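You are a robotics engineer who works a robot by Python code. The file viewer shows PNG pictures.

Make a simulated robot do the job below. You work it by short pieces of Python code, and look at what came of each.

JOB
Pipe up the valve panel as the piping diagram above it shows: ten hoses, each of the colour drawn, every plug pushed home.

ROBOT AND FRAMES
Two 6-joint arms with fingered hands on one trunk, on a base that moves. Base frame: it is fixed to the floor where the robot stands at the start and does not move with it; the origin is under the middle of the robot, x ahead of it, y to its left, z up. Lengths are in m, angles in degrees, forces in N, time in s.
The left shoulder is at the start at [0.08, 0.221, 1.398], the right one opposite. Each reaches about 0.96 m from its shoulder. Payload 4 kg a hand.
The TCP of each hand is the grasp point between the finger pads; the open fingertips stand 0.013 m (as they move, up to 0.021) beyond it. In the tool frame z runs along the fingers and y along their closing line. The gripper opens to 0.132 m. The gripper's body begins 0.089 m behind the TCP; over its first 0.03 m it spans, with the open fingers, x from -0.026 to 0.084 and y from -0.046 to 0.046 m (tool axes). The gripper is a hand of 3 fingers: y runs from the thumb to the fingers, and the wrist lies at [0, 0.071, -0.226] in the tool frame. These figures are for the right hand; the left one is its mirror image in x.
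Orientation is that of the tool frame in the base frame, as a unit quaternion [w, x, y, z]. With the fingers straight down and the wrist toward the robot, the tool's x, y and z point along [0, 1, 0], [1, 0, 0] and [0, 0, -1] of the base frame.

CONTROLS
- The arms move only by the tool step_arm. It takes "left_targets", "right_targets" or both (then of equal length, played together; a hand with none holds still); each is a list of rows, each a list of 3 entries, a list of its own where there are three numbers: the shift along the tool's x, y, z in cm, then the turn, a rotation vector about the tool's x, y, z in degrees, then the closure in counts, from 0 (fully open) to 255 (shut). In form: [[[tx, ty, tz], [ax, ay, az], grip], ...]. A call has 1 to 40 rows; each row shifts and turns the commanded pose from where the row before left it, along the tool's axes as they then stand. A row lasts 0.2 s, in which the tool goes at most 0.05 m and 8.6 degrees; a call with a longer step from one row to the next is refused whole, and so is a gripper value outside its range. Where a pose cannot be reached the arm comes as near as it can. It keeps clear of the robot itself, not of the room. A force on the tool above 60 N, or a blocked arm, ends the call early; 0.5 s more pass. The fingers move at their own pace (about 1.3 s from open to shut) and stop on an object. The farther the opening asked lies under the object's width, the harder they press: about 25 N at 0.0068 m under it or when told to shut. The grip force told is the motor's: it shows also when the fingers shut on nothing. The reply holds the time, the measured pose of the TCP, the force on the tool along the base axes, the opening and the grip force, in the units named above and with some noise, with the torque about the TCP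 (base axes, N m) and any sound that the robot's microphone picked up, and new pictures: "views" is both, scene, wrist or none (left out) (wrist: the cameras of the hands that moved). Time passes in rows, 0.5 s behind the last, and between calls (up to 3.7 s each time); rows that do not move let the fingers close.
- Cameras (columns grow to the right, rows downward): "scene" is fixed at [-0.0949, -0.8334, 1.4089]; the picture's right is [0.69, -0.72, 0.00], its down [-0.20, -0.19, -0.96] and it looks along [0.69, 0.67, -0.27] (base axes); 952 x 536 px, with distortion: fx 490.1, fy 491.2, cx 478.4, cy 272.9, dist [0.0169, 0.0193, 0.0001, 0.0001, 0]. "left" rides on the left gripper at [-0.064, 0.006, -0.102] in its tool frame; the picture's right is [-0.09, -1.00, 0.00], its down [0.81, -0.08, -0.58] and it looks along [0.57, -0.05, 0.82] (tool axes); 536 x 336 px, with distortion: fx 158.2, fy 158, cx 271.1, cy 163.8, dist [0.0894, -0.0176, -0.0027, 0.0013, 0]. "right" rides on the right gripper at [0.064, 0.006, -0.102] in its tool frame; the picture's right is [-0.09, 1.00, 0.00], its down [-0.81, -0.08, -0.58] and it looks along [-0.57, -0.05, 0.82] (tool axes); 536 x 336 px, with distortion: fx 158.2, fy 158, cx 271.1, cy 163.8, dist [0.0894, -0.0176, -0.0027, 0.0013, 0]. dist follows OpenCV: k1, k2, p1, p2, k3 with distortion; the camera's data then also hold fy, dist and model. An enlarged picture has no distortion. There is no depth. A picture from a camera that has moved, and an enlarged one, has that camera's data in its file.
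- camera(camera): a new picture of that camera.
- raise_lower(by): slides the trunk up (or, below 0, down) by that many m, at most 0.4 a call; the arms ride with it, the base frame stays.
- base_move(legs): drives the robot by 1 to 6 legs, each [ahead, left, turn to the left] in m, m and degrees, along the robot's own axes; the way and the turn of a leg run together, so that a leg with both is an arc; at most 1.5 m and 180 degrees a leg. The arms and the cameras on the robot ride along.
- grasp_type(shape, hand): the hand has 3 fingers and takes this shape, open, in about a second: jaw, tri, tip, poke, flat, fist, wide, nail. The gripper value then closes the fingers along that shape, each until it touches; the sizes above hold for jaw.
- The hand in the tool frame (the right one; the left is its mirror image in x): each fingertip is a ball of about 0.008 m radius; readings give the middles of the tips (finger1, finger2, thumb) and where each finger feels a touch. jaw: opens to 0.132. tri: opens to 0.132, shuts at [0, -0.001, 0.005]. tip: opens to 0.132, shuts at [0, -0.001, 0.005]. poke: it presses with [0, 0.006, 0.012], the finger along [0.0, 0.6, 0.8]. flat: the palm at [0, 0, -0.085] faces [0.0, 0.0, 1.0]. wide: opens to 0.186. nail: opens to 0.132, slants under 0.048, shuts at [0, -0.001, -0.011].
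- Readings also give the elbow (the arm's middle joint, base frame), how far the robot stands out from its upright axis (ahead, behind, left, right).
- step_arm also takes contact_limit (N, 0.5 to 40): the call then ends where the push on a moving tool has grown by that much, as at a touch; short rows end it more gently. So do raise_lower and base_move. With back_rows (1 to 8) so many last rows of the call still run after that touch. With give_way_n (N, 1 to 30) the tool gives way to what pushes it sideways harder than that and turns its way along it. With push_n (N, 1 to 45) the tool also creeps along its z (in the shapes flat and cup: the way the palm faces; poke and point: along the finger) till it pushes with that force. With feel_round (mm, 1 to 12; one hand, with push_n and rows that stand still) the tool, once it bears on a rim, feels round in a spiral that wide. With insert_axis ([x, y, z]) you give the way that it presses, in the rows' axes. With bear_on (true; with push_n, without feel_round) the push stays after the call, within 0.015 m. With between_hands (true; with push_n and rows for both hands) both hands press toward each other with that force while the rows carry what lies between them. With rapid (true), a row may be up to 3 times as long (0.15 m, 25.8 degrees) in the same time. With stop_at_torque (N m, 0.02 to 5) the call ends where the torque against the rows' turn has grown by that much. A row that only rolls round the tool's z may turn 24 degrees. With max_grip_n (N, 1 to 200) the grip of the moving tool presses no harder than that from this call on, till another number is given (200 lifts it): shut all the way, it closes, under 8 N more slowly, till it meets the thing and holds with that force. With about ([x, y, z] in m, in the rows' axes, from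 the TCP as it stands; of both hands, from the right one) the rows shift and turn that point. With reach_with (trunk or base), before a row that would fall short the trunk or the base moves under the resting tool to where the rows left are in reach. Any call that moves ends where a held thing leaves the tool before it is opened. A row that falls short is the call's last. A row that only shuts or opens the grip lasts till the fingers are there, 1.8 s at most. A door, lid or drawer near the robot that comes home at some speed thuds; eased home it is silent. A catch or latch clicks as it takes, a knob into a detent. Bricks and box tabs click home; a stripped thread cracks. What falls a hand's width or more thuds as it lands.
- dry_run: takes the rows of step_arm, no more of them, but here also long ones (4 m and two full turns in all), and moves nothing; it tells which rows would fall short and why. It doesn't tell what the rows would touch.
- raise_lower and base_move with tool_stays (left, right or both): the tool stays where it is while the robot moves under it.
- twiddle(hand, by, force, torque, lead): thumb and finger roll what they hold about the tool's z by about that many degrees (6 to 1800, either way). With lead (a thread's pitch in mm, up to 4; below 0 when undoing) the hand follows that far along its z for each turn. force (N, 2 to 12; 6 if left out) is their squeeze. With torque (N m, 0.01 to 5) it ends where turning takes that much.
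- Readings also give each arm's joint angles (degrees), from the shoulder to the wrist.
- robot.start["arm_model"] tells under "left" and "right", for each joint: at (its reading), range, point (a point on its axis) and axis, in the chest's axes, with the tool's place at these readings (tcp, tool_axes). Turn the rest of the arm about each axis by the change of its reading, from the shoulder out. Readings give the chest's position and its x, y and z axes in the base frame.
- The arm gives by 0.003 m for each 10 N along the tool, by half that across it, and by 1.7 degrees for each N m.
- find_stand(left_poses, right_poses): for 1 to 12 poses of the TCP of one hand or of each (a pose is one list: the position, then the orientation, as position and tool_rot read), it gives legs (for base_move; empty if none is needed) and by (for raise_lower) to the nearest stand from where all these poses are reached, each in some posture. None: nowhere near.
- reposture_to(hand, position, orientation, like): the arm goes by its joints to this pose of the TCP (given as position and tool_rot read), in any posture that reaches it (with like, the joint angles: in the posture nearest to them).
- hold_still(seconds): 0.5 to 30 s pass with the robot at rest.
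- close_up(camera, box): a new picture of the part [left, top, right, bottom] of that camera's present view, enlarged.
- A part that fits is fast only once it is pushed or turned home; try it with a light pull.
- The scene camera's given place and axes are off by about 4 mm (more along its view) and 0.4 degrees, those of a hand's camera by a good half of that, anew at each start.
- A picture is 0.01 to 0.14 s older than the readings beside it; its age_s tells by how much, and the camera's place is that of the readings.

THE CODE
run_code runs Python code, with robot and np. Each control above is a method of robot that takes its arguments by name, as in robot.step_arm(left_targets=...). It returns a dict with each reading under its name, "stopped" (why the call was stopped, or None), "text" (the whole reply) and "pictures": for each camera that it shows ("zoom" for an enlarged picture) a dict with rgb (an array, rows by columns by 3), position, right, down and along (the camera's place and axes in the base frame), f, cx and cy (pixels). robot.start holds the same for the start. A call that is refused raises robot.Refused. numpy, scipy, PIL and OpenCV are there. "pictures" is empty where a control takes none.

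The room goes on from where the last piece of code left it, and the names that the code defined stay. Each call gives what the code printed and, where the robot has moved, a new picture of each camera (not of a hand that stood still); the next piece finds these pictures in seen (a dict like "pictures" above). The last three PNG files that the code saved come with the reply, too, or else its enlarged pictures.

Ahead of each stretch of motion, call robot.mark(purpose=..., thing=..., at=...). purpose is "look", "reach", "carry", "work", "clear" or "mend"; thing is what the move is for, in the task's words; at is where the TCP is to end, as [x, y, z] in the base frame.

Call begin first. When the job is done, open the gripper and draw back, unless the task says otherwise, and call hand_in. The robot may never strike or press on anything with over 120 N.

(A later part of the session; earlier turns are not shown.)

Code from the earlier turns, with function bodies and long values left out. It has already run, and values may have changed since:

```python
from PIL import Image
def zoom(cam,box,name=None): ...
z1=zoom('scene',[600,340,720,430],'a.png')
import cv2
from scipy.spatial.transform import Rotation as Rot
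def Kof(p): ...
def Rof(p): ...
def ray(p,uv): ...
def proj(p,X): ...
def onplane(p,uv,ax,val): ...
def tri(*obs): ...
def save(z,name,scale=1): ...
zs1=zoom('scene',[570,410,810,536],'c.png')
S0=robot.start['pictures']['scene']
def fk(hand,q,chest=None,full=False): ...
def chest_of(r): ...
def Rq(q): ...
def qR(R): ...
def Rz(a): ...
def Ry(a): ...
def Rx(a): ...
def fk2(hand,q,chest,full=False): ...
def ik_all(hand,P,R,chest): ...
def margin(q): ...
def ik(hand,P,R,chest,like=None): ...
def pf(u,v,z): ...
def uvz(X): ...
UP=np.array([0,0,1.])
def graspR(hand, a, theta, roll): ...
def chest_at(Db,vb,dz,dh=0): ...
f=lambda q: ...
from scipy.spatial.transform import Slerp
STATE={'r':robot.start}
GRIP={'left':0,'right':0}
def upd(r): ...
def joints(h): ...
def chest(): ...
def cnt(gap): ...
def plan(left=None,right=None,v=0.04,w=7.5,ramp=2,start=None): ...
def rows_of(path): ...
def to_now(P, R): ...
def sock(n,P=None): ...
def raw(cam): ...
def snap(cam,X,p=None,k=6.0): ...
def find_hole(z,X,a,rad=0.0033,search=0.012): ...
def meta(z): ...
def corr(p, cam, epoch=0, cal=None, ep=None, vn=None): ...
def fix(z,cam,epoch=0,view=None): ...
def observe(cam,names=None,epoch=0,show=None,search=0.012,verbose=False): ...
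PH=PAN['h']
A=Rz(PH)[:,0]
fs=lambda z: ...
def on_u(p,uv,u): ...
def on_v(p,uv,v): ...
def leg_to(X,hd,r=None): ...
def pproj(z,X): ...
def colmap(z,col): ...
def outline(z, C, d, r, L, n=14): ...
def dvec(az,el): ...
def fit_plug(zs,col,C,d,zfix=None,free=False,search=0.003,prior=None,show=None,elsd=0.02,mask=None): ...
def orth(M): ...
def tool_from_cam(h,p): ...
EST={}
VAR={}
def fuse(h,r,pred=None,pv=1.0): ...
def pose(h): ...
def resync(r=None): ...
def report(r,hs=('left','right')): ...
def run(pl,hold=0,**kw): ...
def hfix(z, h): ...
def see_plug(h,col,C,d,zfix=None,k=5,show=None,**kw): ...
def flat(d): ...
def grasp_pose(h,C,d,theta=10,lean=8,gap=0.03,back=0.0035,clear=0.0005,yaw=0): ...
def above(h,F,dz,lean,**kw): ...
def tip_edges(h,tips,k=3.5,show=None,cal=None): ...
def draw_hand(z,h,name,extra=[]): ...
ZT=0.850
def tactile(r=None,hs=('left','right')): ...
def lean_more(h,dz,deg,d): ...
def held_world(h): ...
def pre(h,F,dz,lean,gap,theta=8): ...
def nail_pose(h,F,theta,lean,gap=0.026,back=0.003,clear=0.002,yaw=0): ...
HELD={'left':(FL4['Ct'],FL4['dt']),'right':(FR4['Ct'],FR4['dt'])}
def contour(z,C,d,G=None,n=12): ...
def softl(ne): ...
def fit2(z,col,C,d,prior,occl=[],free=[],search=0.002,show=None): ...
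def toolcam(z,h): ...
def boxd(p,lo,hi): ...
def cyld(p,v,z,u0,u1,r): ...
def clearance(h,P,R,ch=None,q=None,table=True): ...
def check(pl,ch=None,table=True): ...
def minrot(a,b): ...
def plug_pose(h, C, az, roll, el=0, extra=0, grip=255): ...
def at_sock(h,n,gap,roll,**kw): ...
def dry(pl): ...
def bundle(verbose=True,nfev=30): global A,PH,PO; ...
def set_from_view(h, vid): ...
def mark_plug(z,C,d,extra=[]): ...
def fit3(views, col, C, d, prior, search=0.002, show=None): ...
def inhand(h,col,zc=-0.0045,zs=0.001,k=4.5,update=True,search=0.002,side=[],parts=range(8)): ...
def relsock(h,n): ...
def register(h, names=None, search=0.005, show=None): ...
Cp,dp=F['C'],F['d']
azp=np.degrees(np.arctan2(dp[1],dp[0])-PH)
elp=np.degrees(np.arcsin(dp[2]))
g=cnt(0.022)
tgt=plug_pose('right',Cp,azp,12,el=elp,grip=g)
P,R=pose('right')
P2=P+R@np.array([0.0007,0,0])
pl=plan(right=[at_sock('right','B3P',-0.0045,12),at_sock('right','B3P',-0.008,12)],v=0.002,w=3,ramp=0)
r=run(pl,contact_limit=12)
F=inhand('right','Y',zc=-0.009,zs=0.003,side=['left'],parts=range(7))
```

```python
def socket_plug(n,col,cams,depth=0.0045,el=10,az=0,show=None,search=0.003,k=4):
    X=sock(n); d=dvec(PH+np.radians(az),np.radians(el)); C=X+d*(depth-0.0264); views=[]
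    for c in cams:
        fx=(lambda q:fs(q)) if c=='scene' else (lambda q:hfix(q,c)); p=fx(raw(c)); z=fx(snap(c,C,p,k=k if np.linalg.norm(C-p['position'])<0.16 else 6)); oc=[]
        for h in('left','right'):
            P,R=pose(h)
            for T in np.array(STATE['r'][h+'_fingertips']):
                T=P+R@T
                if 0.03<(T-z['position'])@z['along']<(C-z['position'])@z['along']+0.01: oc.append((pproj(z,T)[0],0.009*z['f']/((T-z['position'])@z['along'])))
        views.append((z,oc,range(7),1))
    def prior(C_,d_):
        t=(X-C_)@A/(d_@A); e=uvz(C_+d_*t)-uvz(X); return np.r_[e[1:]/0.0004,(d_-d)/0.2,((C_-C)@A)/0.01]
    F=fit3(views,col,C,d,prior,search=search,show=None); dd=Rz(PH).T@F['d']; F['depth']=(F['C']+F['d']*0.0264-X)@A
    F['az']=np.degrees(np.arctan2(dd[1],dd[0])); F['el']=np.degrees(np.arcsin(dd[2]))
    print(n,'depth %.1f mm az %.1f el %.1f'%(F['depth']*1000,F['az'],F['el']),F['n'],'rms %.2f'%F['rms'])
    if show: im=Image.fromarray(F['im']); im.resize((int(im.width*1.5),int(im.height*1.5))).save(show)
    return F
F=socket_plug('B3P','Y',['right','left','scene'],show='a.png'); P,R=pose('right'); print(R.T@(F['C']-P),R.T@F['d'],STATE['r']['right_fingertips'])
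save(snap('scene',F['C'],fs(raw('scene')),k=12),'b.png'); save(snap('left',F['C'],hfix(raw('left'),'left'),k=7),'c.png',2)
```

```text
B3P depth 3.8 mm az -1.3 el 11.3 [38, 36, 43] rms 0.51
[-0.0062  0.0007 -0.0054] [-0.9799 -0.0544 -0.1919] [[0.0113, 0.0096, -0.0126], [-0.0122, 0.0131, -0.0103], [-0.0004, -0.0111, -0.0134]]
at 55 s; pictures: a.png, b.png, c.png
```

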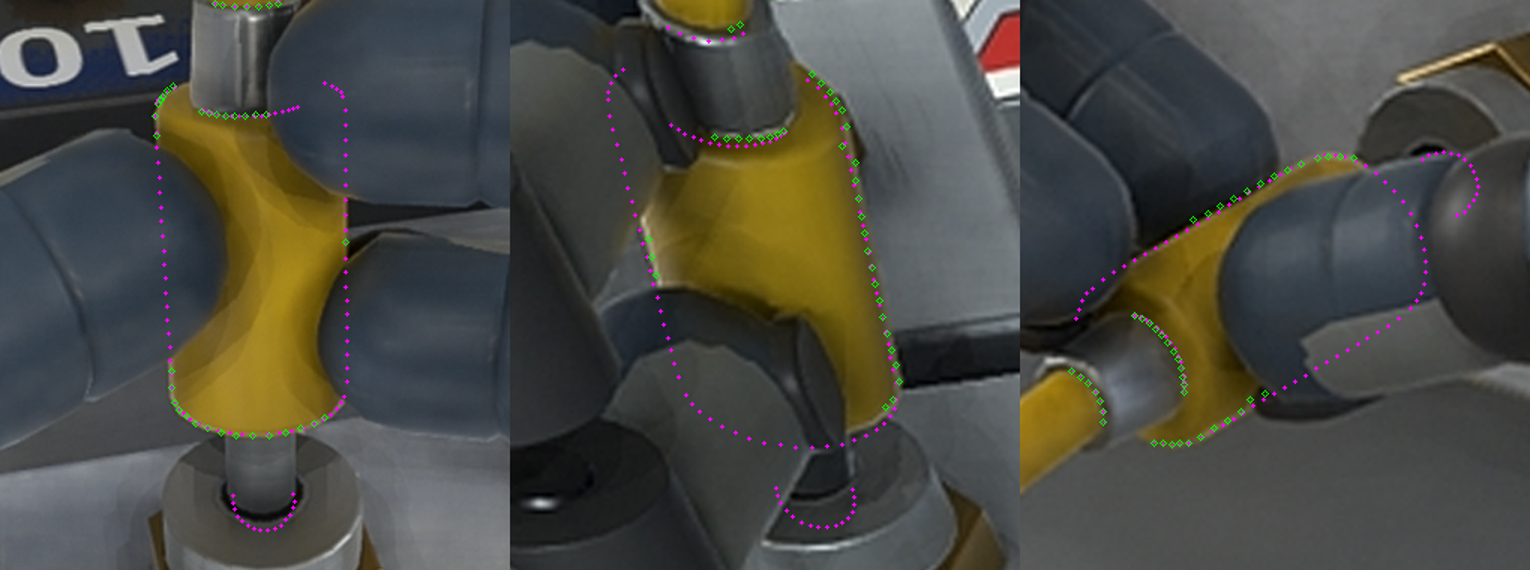

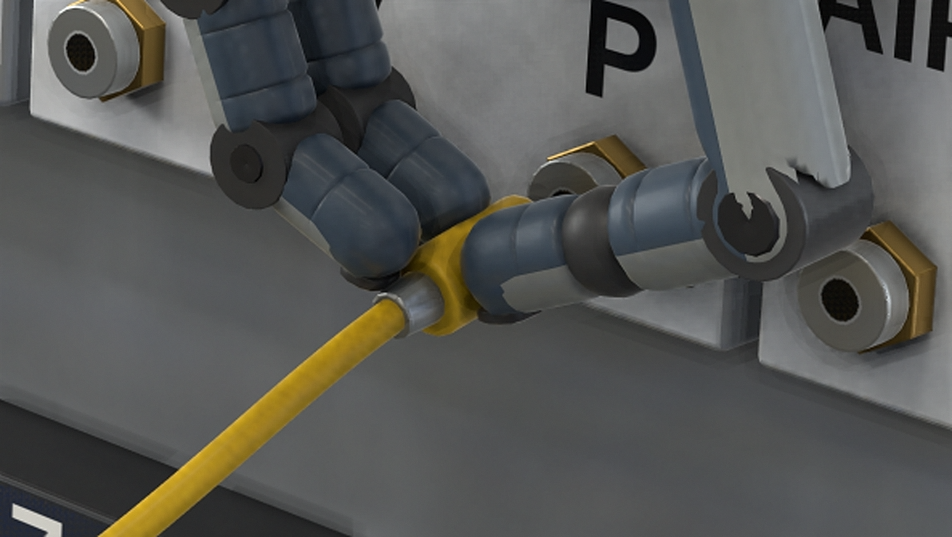

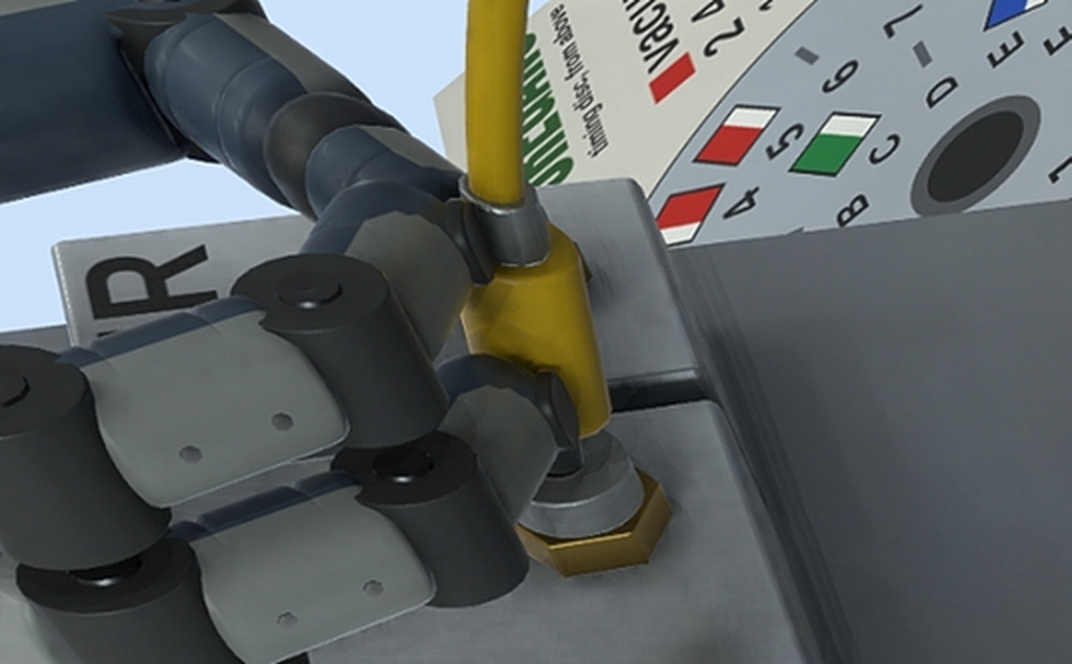

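```python
def push_hold(h,theta=0,z=-0.012,x=0.0056,yaw=3.3):
    sx=1 if h=='left' else -1; t=np.radians(theta); y=np.radians(yaw)
    d=np.array([sx*np.cos(t)*np.cos(y),-np.sin(y),np.sin(t)*np.cos(y)]); return (np.array([0,0.0008,z])+d*x,d)
HELD['right']=push_hold('right',0)
g=cnt(0.021); d=dvec(PH,np.radians(10.3)); Cp=sock('B3P')+d*(0.0043-0.0264)
tgt=plug_pose('right',Cp,-0.5,12,el=10.3,grip=g); GRIP['right']=g
pl=plan(right=[tgt],v=0.005,w=4,ramp=0); check(pl); pl['right']=[pl['right'][0]]+pl['right']
robot.mark(purpose='mend',thing='yellow hose plug, BAR 3 P',at=tgt[0].tolist())
r=run(pl); tactile(hs=['right']); register('right')
F=socket_plug('B3P','Y',['right','left'],show='a.png'); P,R=pose('right'); print(R.T@(F['C']-P),R.T@F['d'],HELD['right'])
```

```text
right rows 3 min margin 8 at 0 jump 2 end q [ -15.   14.    0.   92.  -31. -101.  -83.] clear [(8.9, 'sB3P', 'ftip', 3), (10.6, 'sB3V', 'fdj', 3), (11.4, 'sAIR', 'tk', 0), (21.5, 'upblock', 'fp', 0)]
hands apart 0.232
t 58.2 stopped None chest z 1.583 ['left_touch: [[-0.0069, 0.005, -0.0045], [0.0147, 0.0068, -0.0048], [-0.0001, -0.0067, -0.0084]]', "right joints allow a turn about the tool's z of: [20.0, -80.0]", 'heard: thud']
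  right uvz [ 0.0252 -0.1943  1.0585] F [0.6, 0.4, -0.2] M [-0.03, 0.0, 0.01] gap 0.0216 gf 0.0 q [-15.0, 13.2, 0.0, 93.8, -30.7, -100.9, -82.5]
  err right [-0.2 -0.   0.2] mm 0.32 deg
  right gf 0.0 gap 0.0216 touch None
right registered ['B3P', 'B2P', '10', '9', '8', 'B2V', '7', '6', '5'] shift [ 1.9 -0.2  0.1] 0.17 deg max res 0.6
B3P depth 4.3 mm az -0.1 el 11.8 [0, 1] rms 0.01
[-0.004   0.0006 -0.0114] [-0.9989 -0.0443 -0.0175] (array([-0.0056,  0.0005, -0.012 ]), array([-0.9983, -0.0576,  0.    ]))
at 59 s; pictures: scene, right, a.png
```

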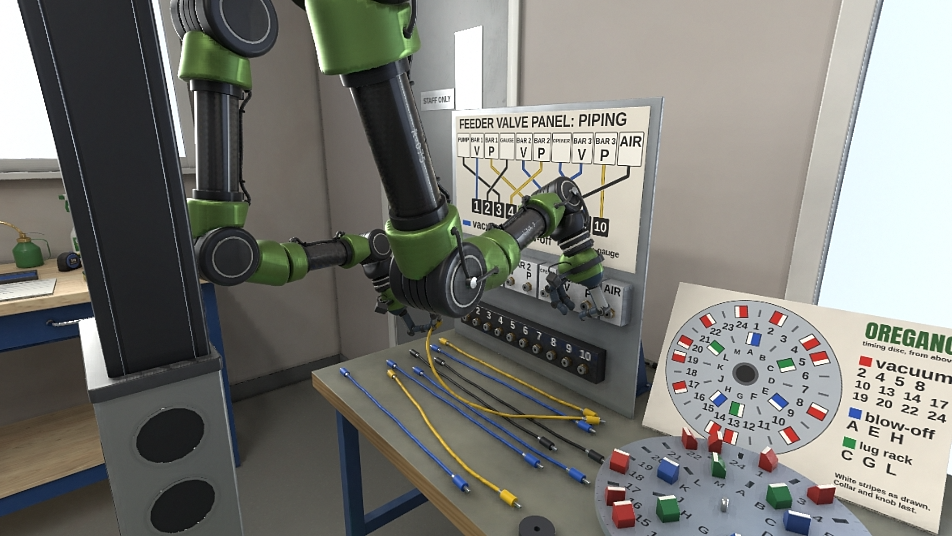

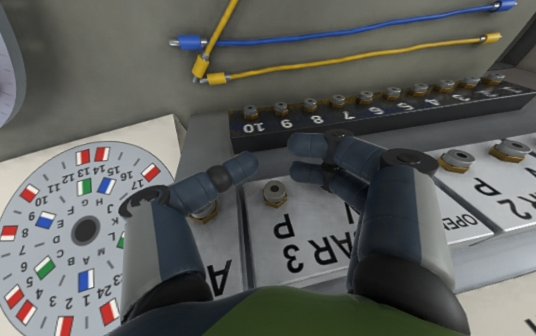

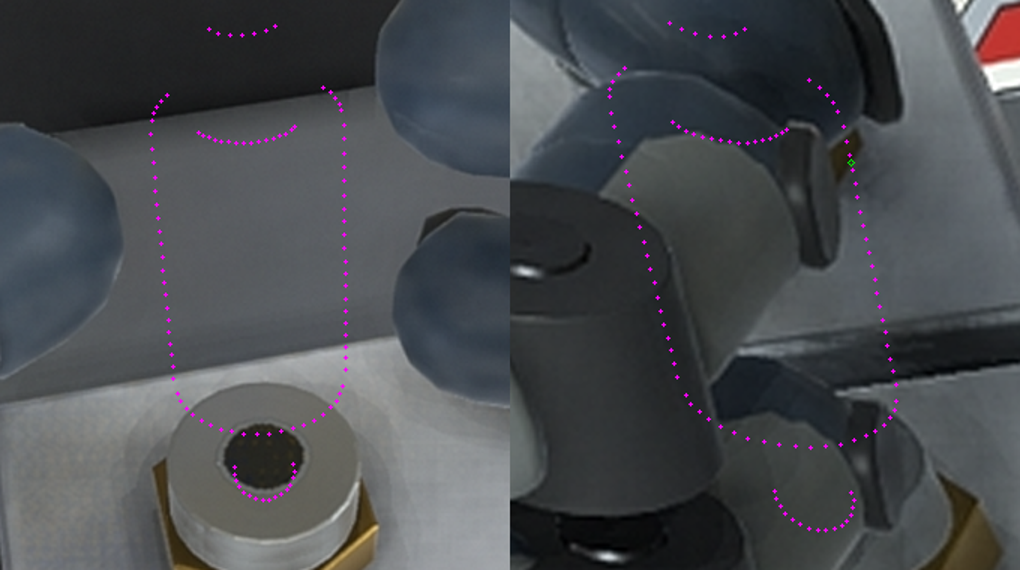

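```python
def fuse(h,r,pred=None,pv=1.0):
    P1=np.array(r[h+'_position']); P2,R=tool_from_cam(h,raw(h)); m=(P1+P2)/2; mv=0.0009**2/2
    R=Rot.from_matrix([R,R,Rq(r[h+'_tool_rot'])]).mean().as_matrix()
    if pred is None or np.linalg.norm(pred-m)>0.005: EST[h]=(m,R); VAR[h]=mv
    else: k=pv/(pv+mv); EST[h]=(pred+k*(m-pred),R); VAR[h]=pv*(1-k)
def still(h,n=2,grip=255,**kw):
    P,R=pose(h); r=upd(robot.step_arm(**{h+'_targets':[[[0,0,0],[0,0,0],grip]]*n},**kw)); GRIP[h]=grip
    print('t',r['clock'],r['stopped'],h,'F',r.get(h+'_mean force'),[l for l in r['text'].split('\n') if 'heard' in l]); tactile(hs=[h]); print('  tips',r[h+'_fingertips']); return r
robot.mark(purpose='work',thing='yellow hose plug, firmer grip',at=pose('left')[0].tolist())
F0=inhand('left','Y',zc=-0.005,zs=0.0004)
still('left',2,max_grip_n=13)
F1=inhand('left','Y',zc=-0.005,zs=0.0004)
Image.fromarray(np.hstack([F0['im'],F1['im']])).resize((1360,760)).save('a.png')
save(snap('scene',pf(0.05,-0.24,0.86),fs(raw('scene')),k=6),'b.png')
```

```text
left in hand C [ 5.5 -1.1 -4.3] tilt 1.7 yaw 0.4 tip [31.9 -0.9 -3.5] rms 0.59 [55]
t 59.5 None left F [0.05, -0.38, -0.31] []
  left gf 13.1 gap 0.0076 touch [[-0.0078, 0.0043, -0.0038], [0.0124, 0.006, -0.0054], [-0.0002, -0.0071, -0.0099]]
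  tips [[-0.0117, 0.0109, -0.0098], [0.012, 0.0109, -0.0109], [0.0004, -0.012, -0.0137]]
left in hand C [ 5.8 -1.1 -4.4] tilt 0.5 yaw -0.3 tip [32.2 -1.2 -4.2] rms 0.46 [55]
at 60 s; pictures: scene, a.png, b.png
```

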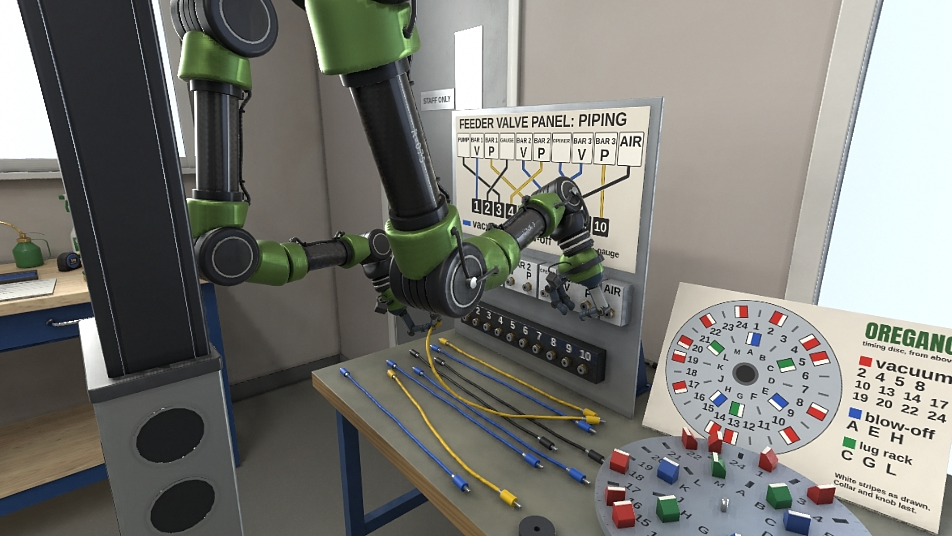

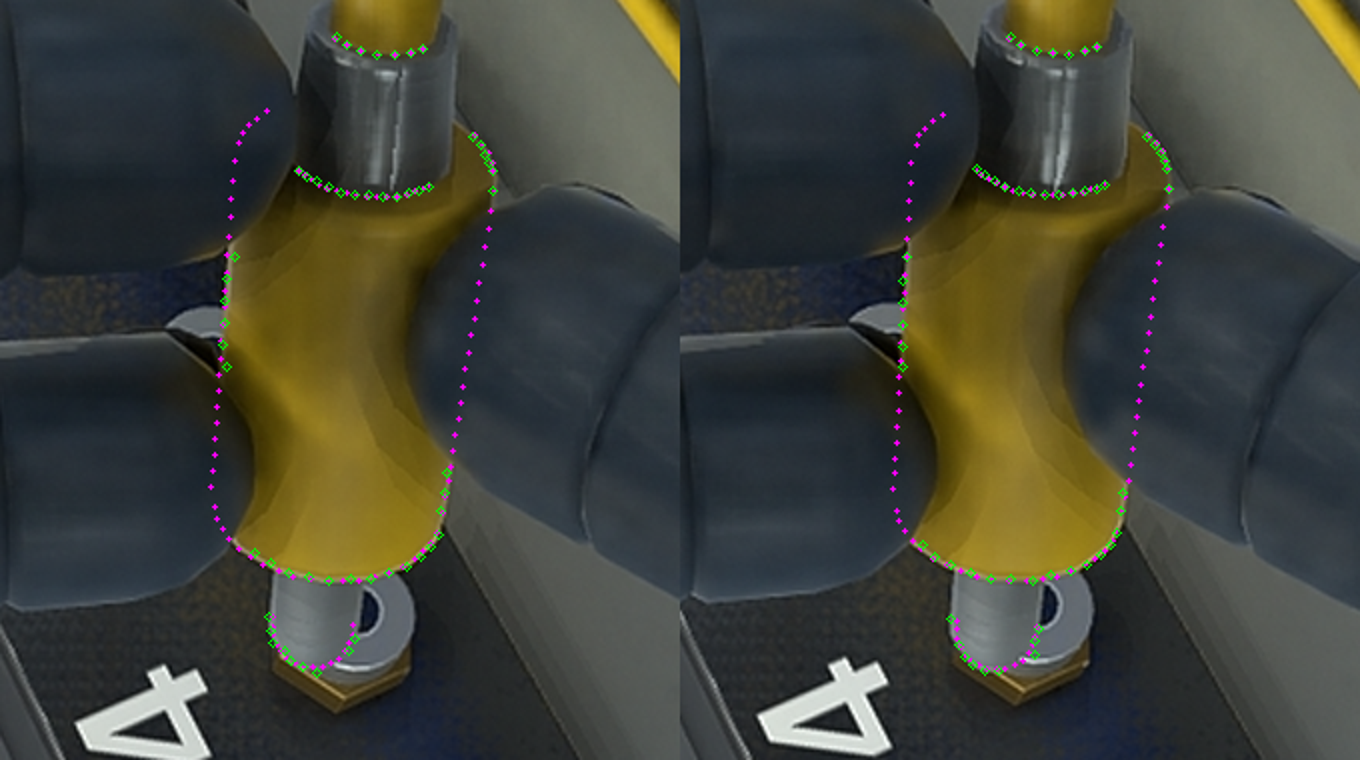

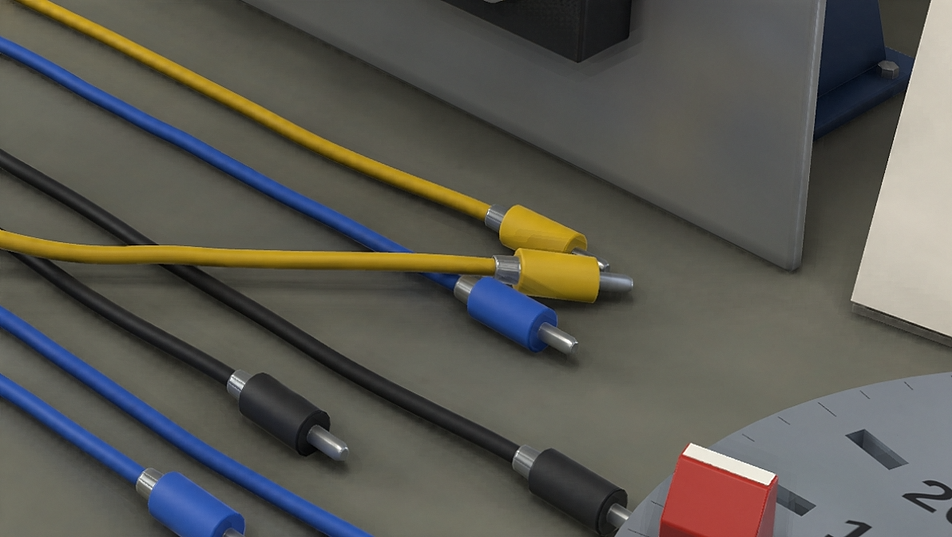

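```python
still('left',3,max_grip_n=26)
F2=inhand('left','Y',zc=-0.005,zs=0.0004)
Image.fromarray(np.hstack([F1['im'],F2['im']])).resize((1360,760)).save('a.png')
for n in('10','9','8','6','4','2','1'):
    for roll in(35,45,55,65,75,88):
        P,R,_=at_sock('left',n,-0.0134,roll); q=ik('left',P,R,chest())
        if n in('10','6','2'): print(n,roll,None if q is None else margin(q).round(),clearance('left',P,R,q=q)[:4])
```

```text
t 60.2 None left F [-0.13, 0.05, -0.4] []
  left gf 24.7 gap 0.0072 touch [[-0.0064, 0.0048, -0.0038], [0.0104, 0.0062, -0.0059], [-0.0003, -0.0057, -0.0097]]
  tips [[-0.0117, 0.0109, -0.0098], [0.012, 0.0109, -0.0109], [0.001, -0.0107, -0.0154]]
left in hand C [ 6.  -0.8 -4.7] tilt 0.5 yaw -0.7 tip [32.4 -1.1 -4.5] rms 0.32 [54]
10 35 27.0 [(-6.5, 'sB3V', 'flange1'), (0.8, 'upblock', 'wrist'), (1.9, 's10', 'ftip'), (8.4, 's9', 'tk')]
10 45 31.0 [(-8.5, 'sOPEN', 'flange1'), (-5.7, 'upblock', 'wrist'), (1.9, 's10', 'ftip'), (8.5, 'sB3V', 'flange1')]
10 55 29.0 [(-7.4, 'sOPEN', 'flange2'), (-6.8, 'upblock', 'wrist'), (1.9, 's10', 'ftip'), (7.6, 'lowblock', 'body1')]
10 65 None [(-18.3, 'sB2P', 'wrist'), (-6.8, 'upblock', 'wrist'), (1.9, 's10', 'ftip'), (6.8, 's8', 'body1')]
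10 75 None [(-12.8, 'sB2P', 'wrist'), (-9.2, 'sB2V', 'wrist'), (-6.8, 'upblock', 'wrist'), (-1.5, 's8', 'body1')]
10 88 None [(-3.9, 's7', 'body3'), (-1.9, 's8', 'body1'), (1.9, 's10', 'ftip'), (2.5, 's6', 'flange1')]
6 35 34.0 [(-2.8, 'sB2V', 'body3'), (0.8, 'upblock', 'wrist'), (1.9, 's6', 'ftip'), (2.7, 'sGAUGE', 'flange1')]
6 45 38.0 [(-9.3, 'sGAUGE', 'flange1'), (-5.7, 'upblock', 'wrist'), (1.9, 's6', 'ftip'), (10.5, 's4', 'tp')]
6 55 43.0 [(-6.8, 'upblock', 'wrist'), (-3.8, 'sGAUGE', 'flange2'), (1.9, 's6', 'ftip'), (2.0, 'sB1P', 'flange2')]
6 65 38.0 [(-17.6, 'sB1P', 'wrist'), (-6.8, 'upblock', 'wrist'), (1.9, 's6', 'ftip'), (5.5, 'sB1V', 'wrist')]
6 75 None [(-14.1, 'sB1V', 'wrist'), (-7.6, 'sB1P', 'wrist'), (-6.8, 'upblock', 'wrist'), (-1.5, 's4', 'body1')]
6 88 None [(-3.9, 's3', 'body3'), (-1.9, 's4', 'body1'), (1.9, 's6', 'ftip'), (2.5, 's2', 'flange1')]
2 35 35.0 [(-2.6, 'sPUMP', 'flange1'), (0.8, 'upblock', 'wrist'), (1.4, 'sB1V', 'body3'), (1.9, 's2', 'ftip')]
2 45 38.0 [(-9.3, 'sPUMP', 'flange1'), (-5.7, 'upblock', 'wrist'), (1.9, 's2', 'ftip'), (10.6, 'lowblock', 'fdj')]
2 55 40.0 [(-3.3, 'upblock', 'wrist'), (1.3, 'sPUMP', 'flange1'), (1.9, 's2', 'ftip'), (10.6, 'lowblock', 'fdj')]
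2 65 14.0 [(1.9, 's2', 'ftip'), (10.6, 'lowblock', 'fdj'), (14.4, 'upblock', 'flange1'), (15.0, 's1', 'tp')]
2 75 None [(1.9, 's2', 'ftip'), (9.8, 'lowblock', 'froot'), (18.9, 's1', 'tp'), (26.1, 'table', 'tk')]
2 88 None [(1.9, 's2', 'ftip'), (9.4, 'lowblock', 'froot'), (17.7, 'table', 'tk'), (24.6, 's1', 'ftip')]
at 60 s; pictures: scene, a.png
```

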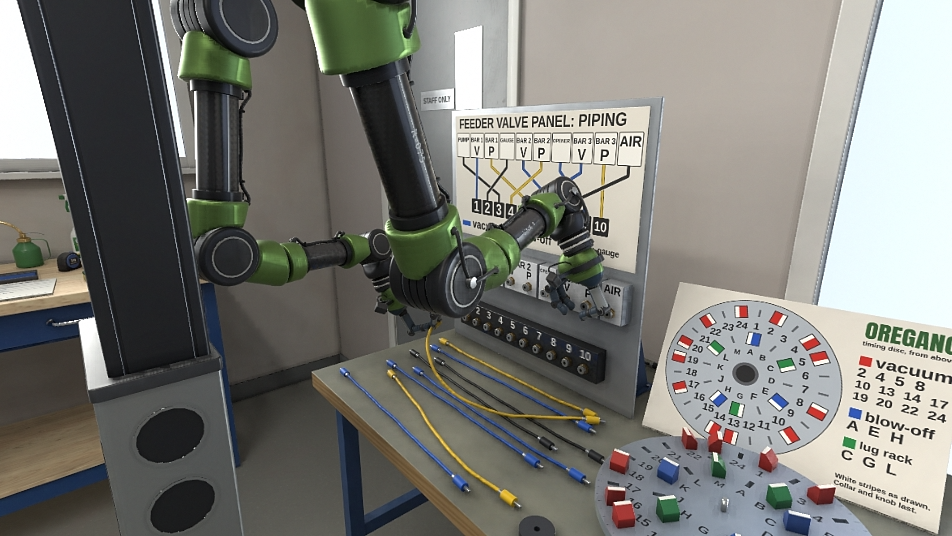

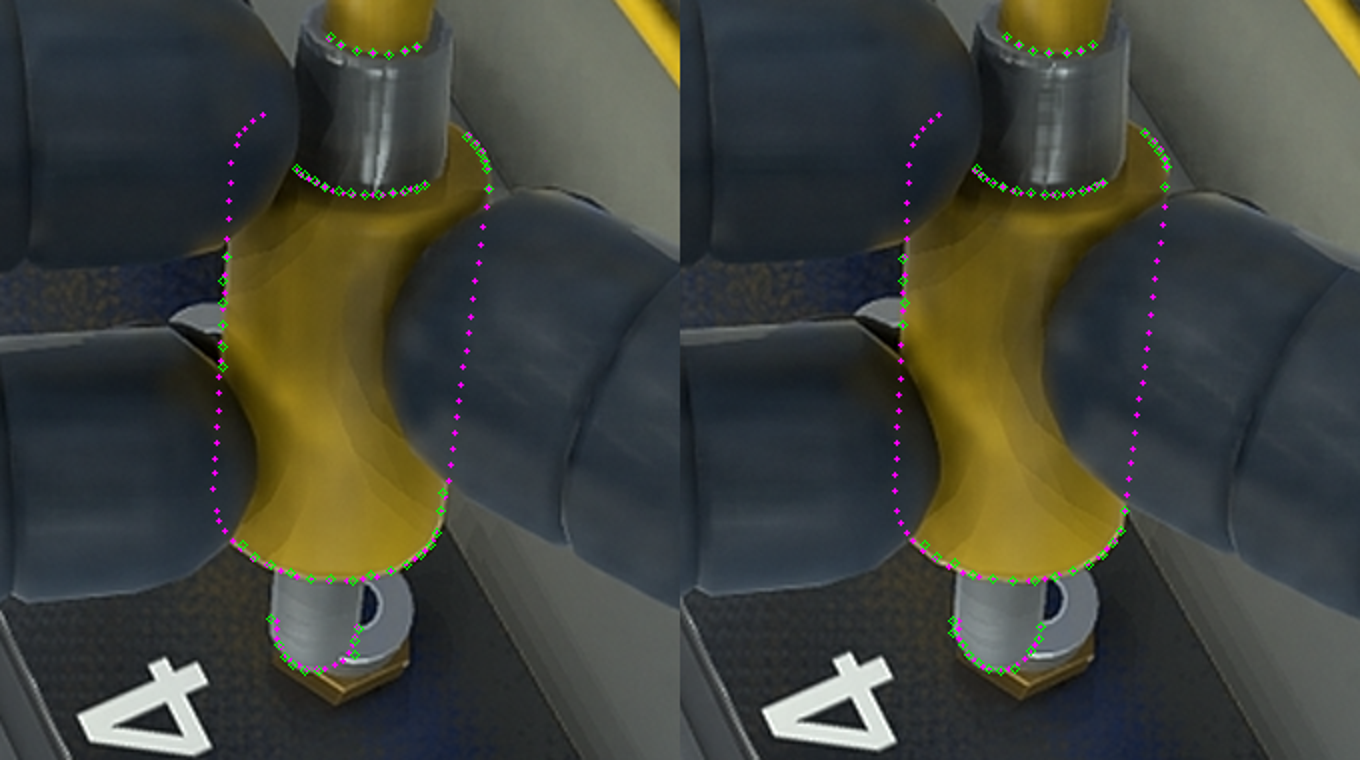

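```python
print('sign',uvz(onplane(fs(z1),(370,512),2,ZT)),uvz(onplane(fs(S0),(940,535),2,ZT)),uvz(on_v(fs(S0),(680,283),-0.33)))
print('disc',[uvz(onplane(fs(zs1),uv,2,0.915)) for uv in((100,320),(170,195),(280,140),(400,125))])
def hangR(h,d,az):
    # tool axes for a plug with pin direction d (about down); tool z at azimuth az
    d=d/np.linalg.norm(d); z=dvec(PH+np.radians(az),0); z=z-(z@d)*d; z/=np.linalg.norm(z); x=d*(1 if h=='left' else -1); return np.array([x,np.cross(z,x),z]).T
HANG=pf(0.08,-0.235,1.03)
for az in(30,40,50,60):
    R=hangR('right',-UP,az); P=HANG-R@np.array([-0.005,0,0.04]); q=ik('right',P,R,chest(),joints('right')); print(az,q.round(),clearance('right',P,R,q=q)[:3])
Rg=hangR('right',-UP,45); Pg=HANG-Rg@np.array([-0.005,0,0.045]); g=cnt(0.04)
Pr,Rr_=pose('right'); sl=Slerp([0,1],Rot.from_matrix([Rr_,Rg]))
WRt=[(pf(0.09,-0.24,1.06),sl(0.15).as_matrix(),g),(pf(0.15,-0.31,1.05),sl(0.6).as_matrix(),g),(pf(0.15,-0.31,1.04),Rg,g),(Pg,Rg,g)]
WL=[plug_pose('left',pf(0.14,0.03,1.08),14,58,el=10),plug_pose('left',pf(0.08,-0.11,1.22),12,60,el=28),plug_pose('left',pf(0.045,-0.22,1.32),10,60,el=45),plug_pose('left',pf(0.04,-0.235,1.49),10,60,el=45)]
pl=plan(left=WL,right=WRt,v=0.03,w=7); check(pl); print(dry(pl))
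```

```text
sign [-0.0407 -0.3254  0.85  ] [-0.1335 -0.7389  0.85  ] [-0.1182 -0.33    1.1331]
disc [array([ 0.2397, -0.42  ,  0.915 ]), array([ 0.1586, -0.392 ,  0.915 ]), array([ 0.0921, -0.3989,  0.915 ]), array([ 0.0435, -0.4252,  0.915 ])]
30 [ 29.  -8.   0.  75.  86. -98. -24.] [(48.0, 'disc', 'wrist'), (103.9, 'sAIR', 'rdj'), (110.4, 'upblock', 'rdj')]
40 [  31.   -1.    0.   67.   81. -109.  -25.] [(48.0, 'disc', 'wrist'), (95.1, 'sAIR', 'rdj'), (100.2, 'upblock', 'rdj')]
50 [  31.    7.    0.   57.   76. -117.  -29.] [(48.0, 'disc', 'wrist'), (85.6, 'sAIR', 'rdj'), (89.4, 'upblock', 'rdj')]
60 [  29.   17.    0.   44.   68. -124.  -36.] [(48.0, 'disc', 'wrist'), (75.5, 'sAIR', 'rdj'), (78.1, 'upblock', 'rdj')]
left rows 30 min margin 5 at 30 jump 4 end q [ -38.   36.    0.  122.  -17. -110.  -64.] clear [(59.0, 'plate', 'tk', 29), (93.8, 'table', 'tk', 0), (95.7, 'upblock', 'tk', 14), (108.3, 'sB2P', 'tk', 12)]
right rows 30 min margin -12 at 14 jump 5 end q [  32.    3.    0.   63.   78. -114.  -27.] clear [(7.3, 'sB3P', 'ftip', 0), (9.3, 'sB3V', 'fdj', 0), (11.8, 'sAIR', 'tk', 0), (20.2, 'upblock', 'ftip', 0)]
hands apart 0.190
right hand would fall short: row 7, 8, 9, 10, 11, 12, 13, 14, 15, 16, 17, 18, 19, 20, 21, 22, 23 (row 7: joint 5 at its end (1 is at the shoulder); short by 0.005 m and 3.0 degrees; another posture of the arm reaches the last pose; with reach_with the robot looks for a place from which the rows are in reach)
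left fingertips at the last pose, as now bent (base frame): [[0.652, -0.376, 1.485], [0.668, -0.374, 1.503], [0.671, -0.359, 1.482]]
right fingertips at the last pose, as now bent (base frame): [[0.6, -0.416, 1.048], [0.6, -0.417, 1.024], [0.576, -0.388, 1.036]]
False
at 60 s; pictures: scene
```

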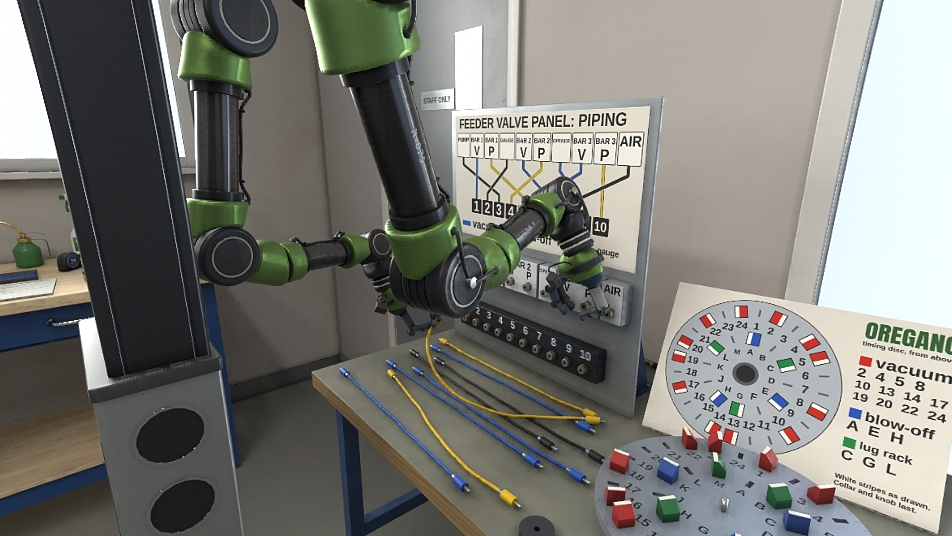

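```python
def jmix(h,q0,q1,t): return fk2(h,q0+(q1-q0)*t,chest())
Rg=hangR('right',-UP,35); Pg=HANG-Rg@np.array([-0.005,0,0.05]); q0=joints('right'); q1=ik('right',Pg,Rg,chest(),q0); print(q0,q1)
for t in(0.15,0.4,0.7): print(t,uvz(jmix('right',q0,q1,t)[0]))
WRt=[(pf(0.08,-0.22,1.06),jmix('right',q0,q1,0.15)[1],g),(pf(0.14,-0.27,1.05),jmix('right',q0,q1,0.45)[1],g),(pf(0.15,-0.28,1.04),jmix('right',q0,q1,0.75)[1],g),(Pg,Rg,g)]
pl=plan(left=WL,right=WRt,v=0.03,w=7); check(pl)
if dry(pl):
    robot.mark(purpose='mend',thing='yellow hose',at=Pg.tolist())
    r=run(pl,max_grip_n=12); tactile()
    save(raw('right'),'a.png',2)
```

```text
[ -15.    13.1    0.    93.9  -30.7 -100.8  -82.5] [  31.8547   -5.2382    0.       71.7191   83.1279 -105.4762  -24.5424]
0.15 [ 0.0574 -0.1938  1.015 ]
0.4 [ 0.0961 -0.187   0.9841]
0.7 [ 0.1149 -0.1998  0.9988]
left rows 26 min margin 5 at 26 jump 4 end q [ -38.   36.    0.  122.  -17. -110.  -64.] clear [(59.0, 'plate', 'tk', 25), (93.8, 'table', 'tk', 0), (96.3, 'upblock', 'tk', 12), (108.1, 'sB2P', 'tk', 10)]
right rows 26 min margin -5 at 15 jump 5 end q [  32.   -5.    0.   72.   83. -105.  -25.] clear [(7.3, 'sB3P', 'ftip', 0), (9.3, 'sB3V', 'fdj', 0), (11.8, 'sAIR', 'tk', 0), (20.2, 'upblock', 'ftip', 0)]
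hands apart 0.154
right hand would fall short: row 10, 11, 12, 13, 14, 16, 18 (row 10: joint 5 at its end (1 is at the shoulder); short by 0.011 m and 6.0 degrees; another posture of the arm reaches the last pose; with reach_with the robot looks for a place from which the rows are in reach)
left fingertips at the last pose, as now bent (base frame): [[0.652, -0.376, 1.485], [0.668, -0.374, 1.503], [0.671, -0.359, 1.482]]
right fingertips at the last pose, as now bent (base frame): [[0.588, -0.412, 1.048], [0.588, -0.413, 1.024], [0.569, -0.38, 1.036]]
at 60 s; pictures: scene
```

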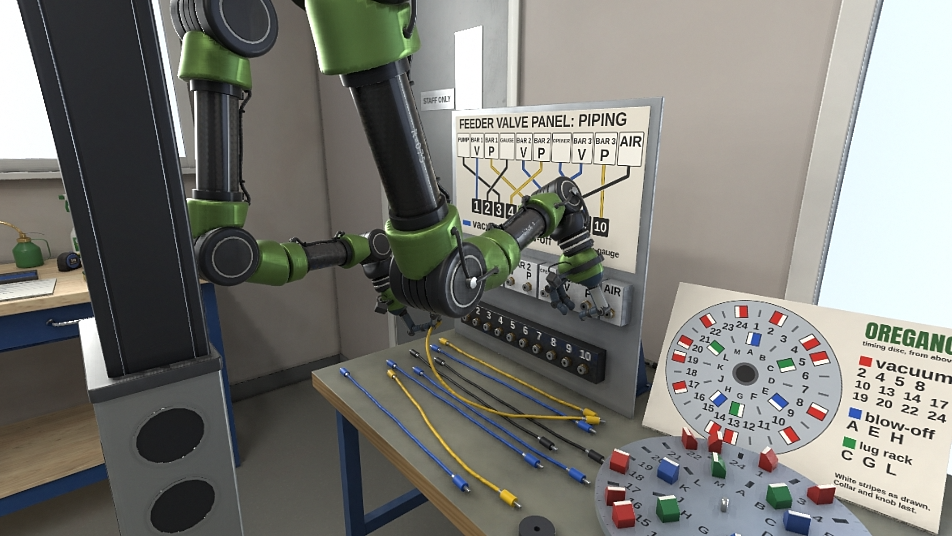

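```python
def relax(h,wp,like=None,m=8,ch=None):
    P,R=wp[:2]; ch=ch or chest(); q=joints(h) if like is None else like
    for i in range(30):
        q2=ik(h,P,R,ch,q)
        if q2 is None: break
        q=q2
        if abs(q[5])<=115-m+0.2: break
        q3=q.copy(); q3[5]=np.sign(q[5])*(115-m); R=fk2(h,q3,ch)[1]
    return (P,R)+tuple(wp[2:])
WRt=[relax('right',(X,jmix('right',q0,q1,t)[1],g),q0+(q1-q0)*t) for X,t in((pf(0.08,-0.21,1.05),0.15),(pf(0.135,-0.245,1.035),0.45),(pf(0.145,-0.265,1.03),0.75))]+[(Pg,Rg,g)]
pl=plan(left=WL,right=WRt,v=0.03,w=7); check(pl)
if dry(pl):
    robot.mark(purpose='mend',thing='yellow hose',at=Pg.tolist())
    r=run(pl,max_grip_n=12); tactile()
    save(raw('right'),'a.png',2)
```

```text
left rows 26 min margin 5 at 26 jump 4 end q [ -38.   36.    0.  122.  -17. -110.  -64.] clear [(59.0, 'plate', 'tk', 25), (93.8, 'table', 'tk', 0), (96.0, 'upblock', 'tk', 11), (108.3, 'sB2P', 'tk', 10)]
right rows 26 min margin 7 at 6 jump 5 end q [  32.   -5.    0.   72.   83. -105.  -25.] clear [(7.3, 'sB3P', 'ftip', 0), (9.3, 'sB3V', 'fdj', 0), (11.8, 'sAIR', 'tk', 0), (20.2, 'upblock', 'ftip', 0)]
hands apart 0.140
t 66.8 stopped None chest z 1.5846 ['left_touch: [[-0.0071, 0.0054, -0.0034], [0.0112, 0.005, -0.004], [0.0002, -0.0066, -0.009]]', "left joints allow a turn about the tool's z of: [110.0, 0.0]", "right joints allow a turn about the tool's z of: [190.0, -140.0]"]
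  left uvz [ 0.0422 -0.2412  1.4823] F [0.8, -0.2, -1.1] M [0.01, -0.02, -0.01] gap 0.006 gf 11.8 q [-38.3, 35.5, 0.0, 123.0, -17.3, -110.3, -63.2]
  right uvz [ 0.1226 -0.2634  1.035 ] F [0.5, -0.2, -0.4] M [0.0, 0.0, -0.03] gap 0.0409 gf 0.2 q [32.3, -6.1, 0.0, 72.8, 82.8, -106.0, -24.5]
  err left [-0.2 -1.3 -2.2] mm 0.33 deg
  err right [-1.6  0.4 -0. ] mm 0.28 deg
  left gf 11.8 gap 0.006 touch [[-0.0071, 0.0054, -0.0034], [0.0112, 0.005, -0.004], [0.0002, -0.0066, -0.009]]
  right gf 0.2 gap 0.0409 touch None
at 68 s; pictures: scene, right, left, a.png
```

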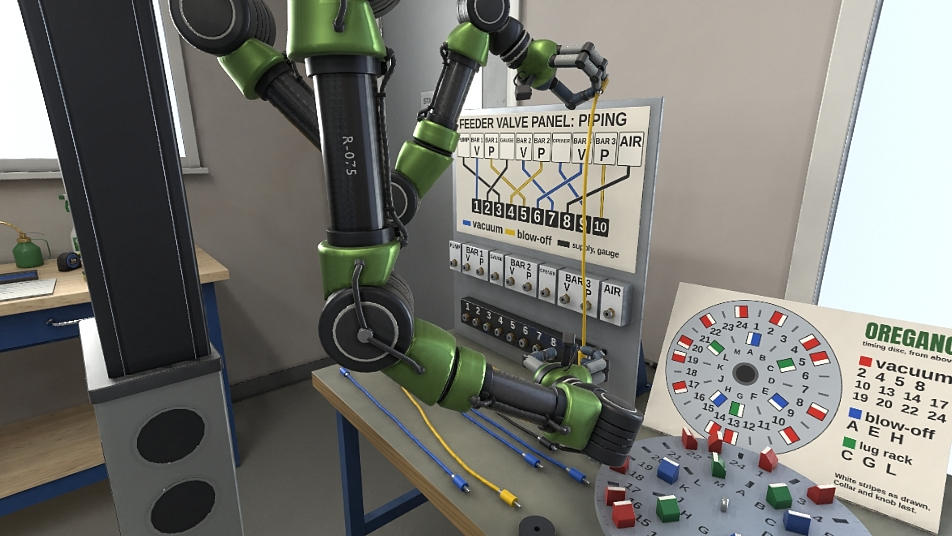

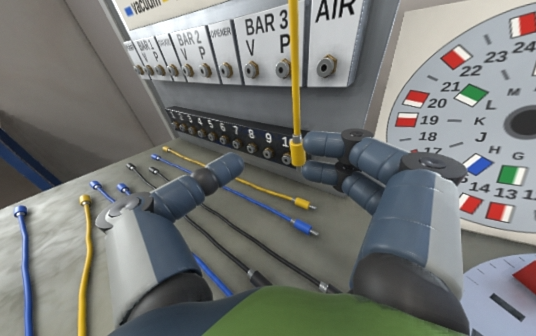

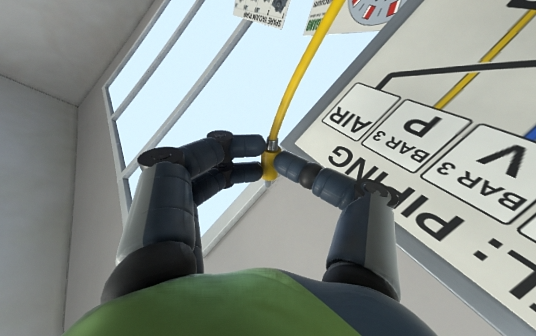

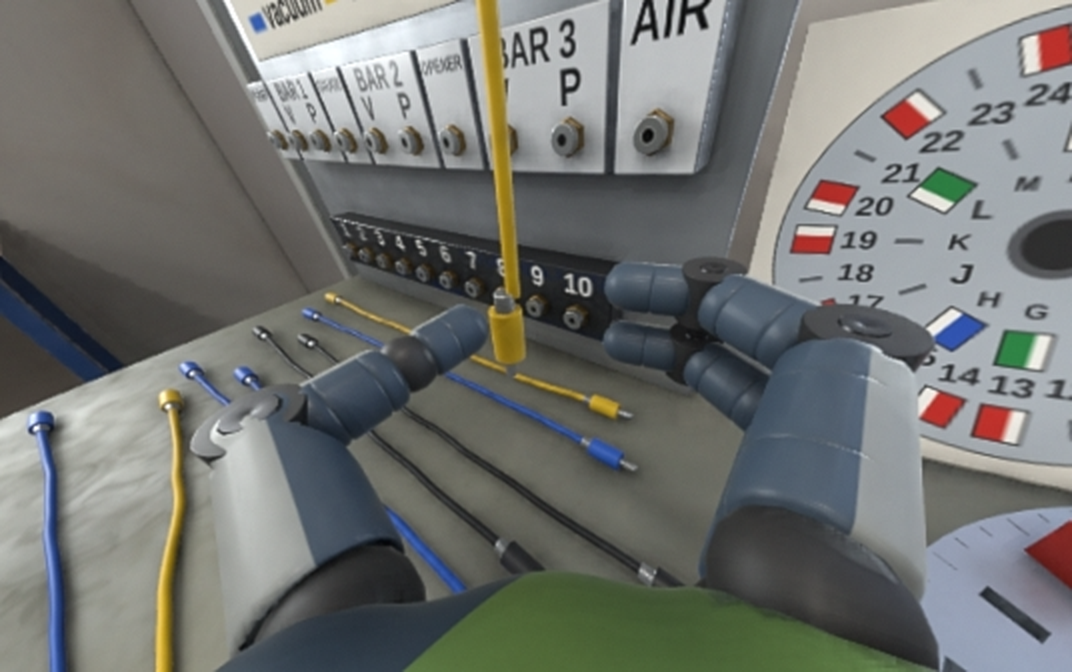

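```python
def blob(h,col,X,rad=0.04):
    # rough 3D place of a plug near X from its size in the hand camera
    z=hfix(snap(h,X,hfix(raw(h),h),k=2.5),h); m=(colmap(z,col)>0.6).astype(np.uint8); px=z['f']/((X-z['position'])@z['along'])
    dt=cv2.distanceTransform(m,cv2.DIST_L2,5); c=pproj(z,X)[0]; yy,xx=np.mgrid[:m.shape[0],:m.shape[1]]; dt[np.hypot(xx-c[0],yy-c[1])>rad*px]=0
    sel=dt>0.85*dt.max(); uv=np.array([xx[sel].mean(),yy[sel].mean()]); o,v=ray(z,uv); return o+v*0.0074*z['f']/dt.max()/(v@z['along']),z
pts=[]
for i in range(5):
    X,z=blob('right','Y',HANG); P,R=pose('right'); print(STATE['r']['clock'],(R.T@(X-P)*1000).round(1))
    r=upd(robot.hold_still(seconds=0.8))
X,z=blob('right','Y',HANG); print((R.T@(X-P)*1000).round(1)); save(z,'a.png',2); tactile()
```

```text
66.8 [-20.6  -0.4  18.2]
74.0 [-24.2   3.2  23.3]
75.8 [-23.6   2.7  23.8]
77.7 [-23.6   3.2  23.8]
79.6 [-23.5   3.4  23.9]
[-23.5   3.8  23.8]
  left gf 12.1 gap 0.0068 touch [[-0.0063, 0.0048, -0.0025], [0.0121, 0.0046, -0.0051], [0.0003, -0.0073, -0.0098]]
  right gf 0.0 gap 0.0409 touch None
at 82 s; pictures: scene, a.png
```

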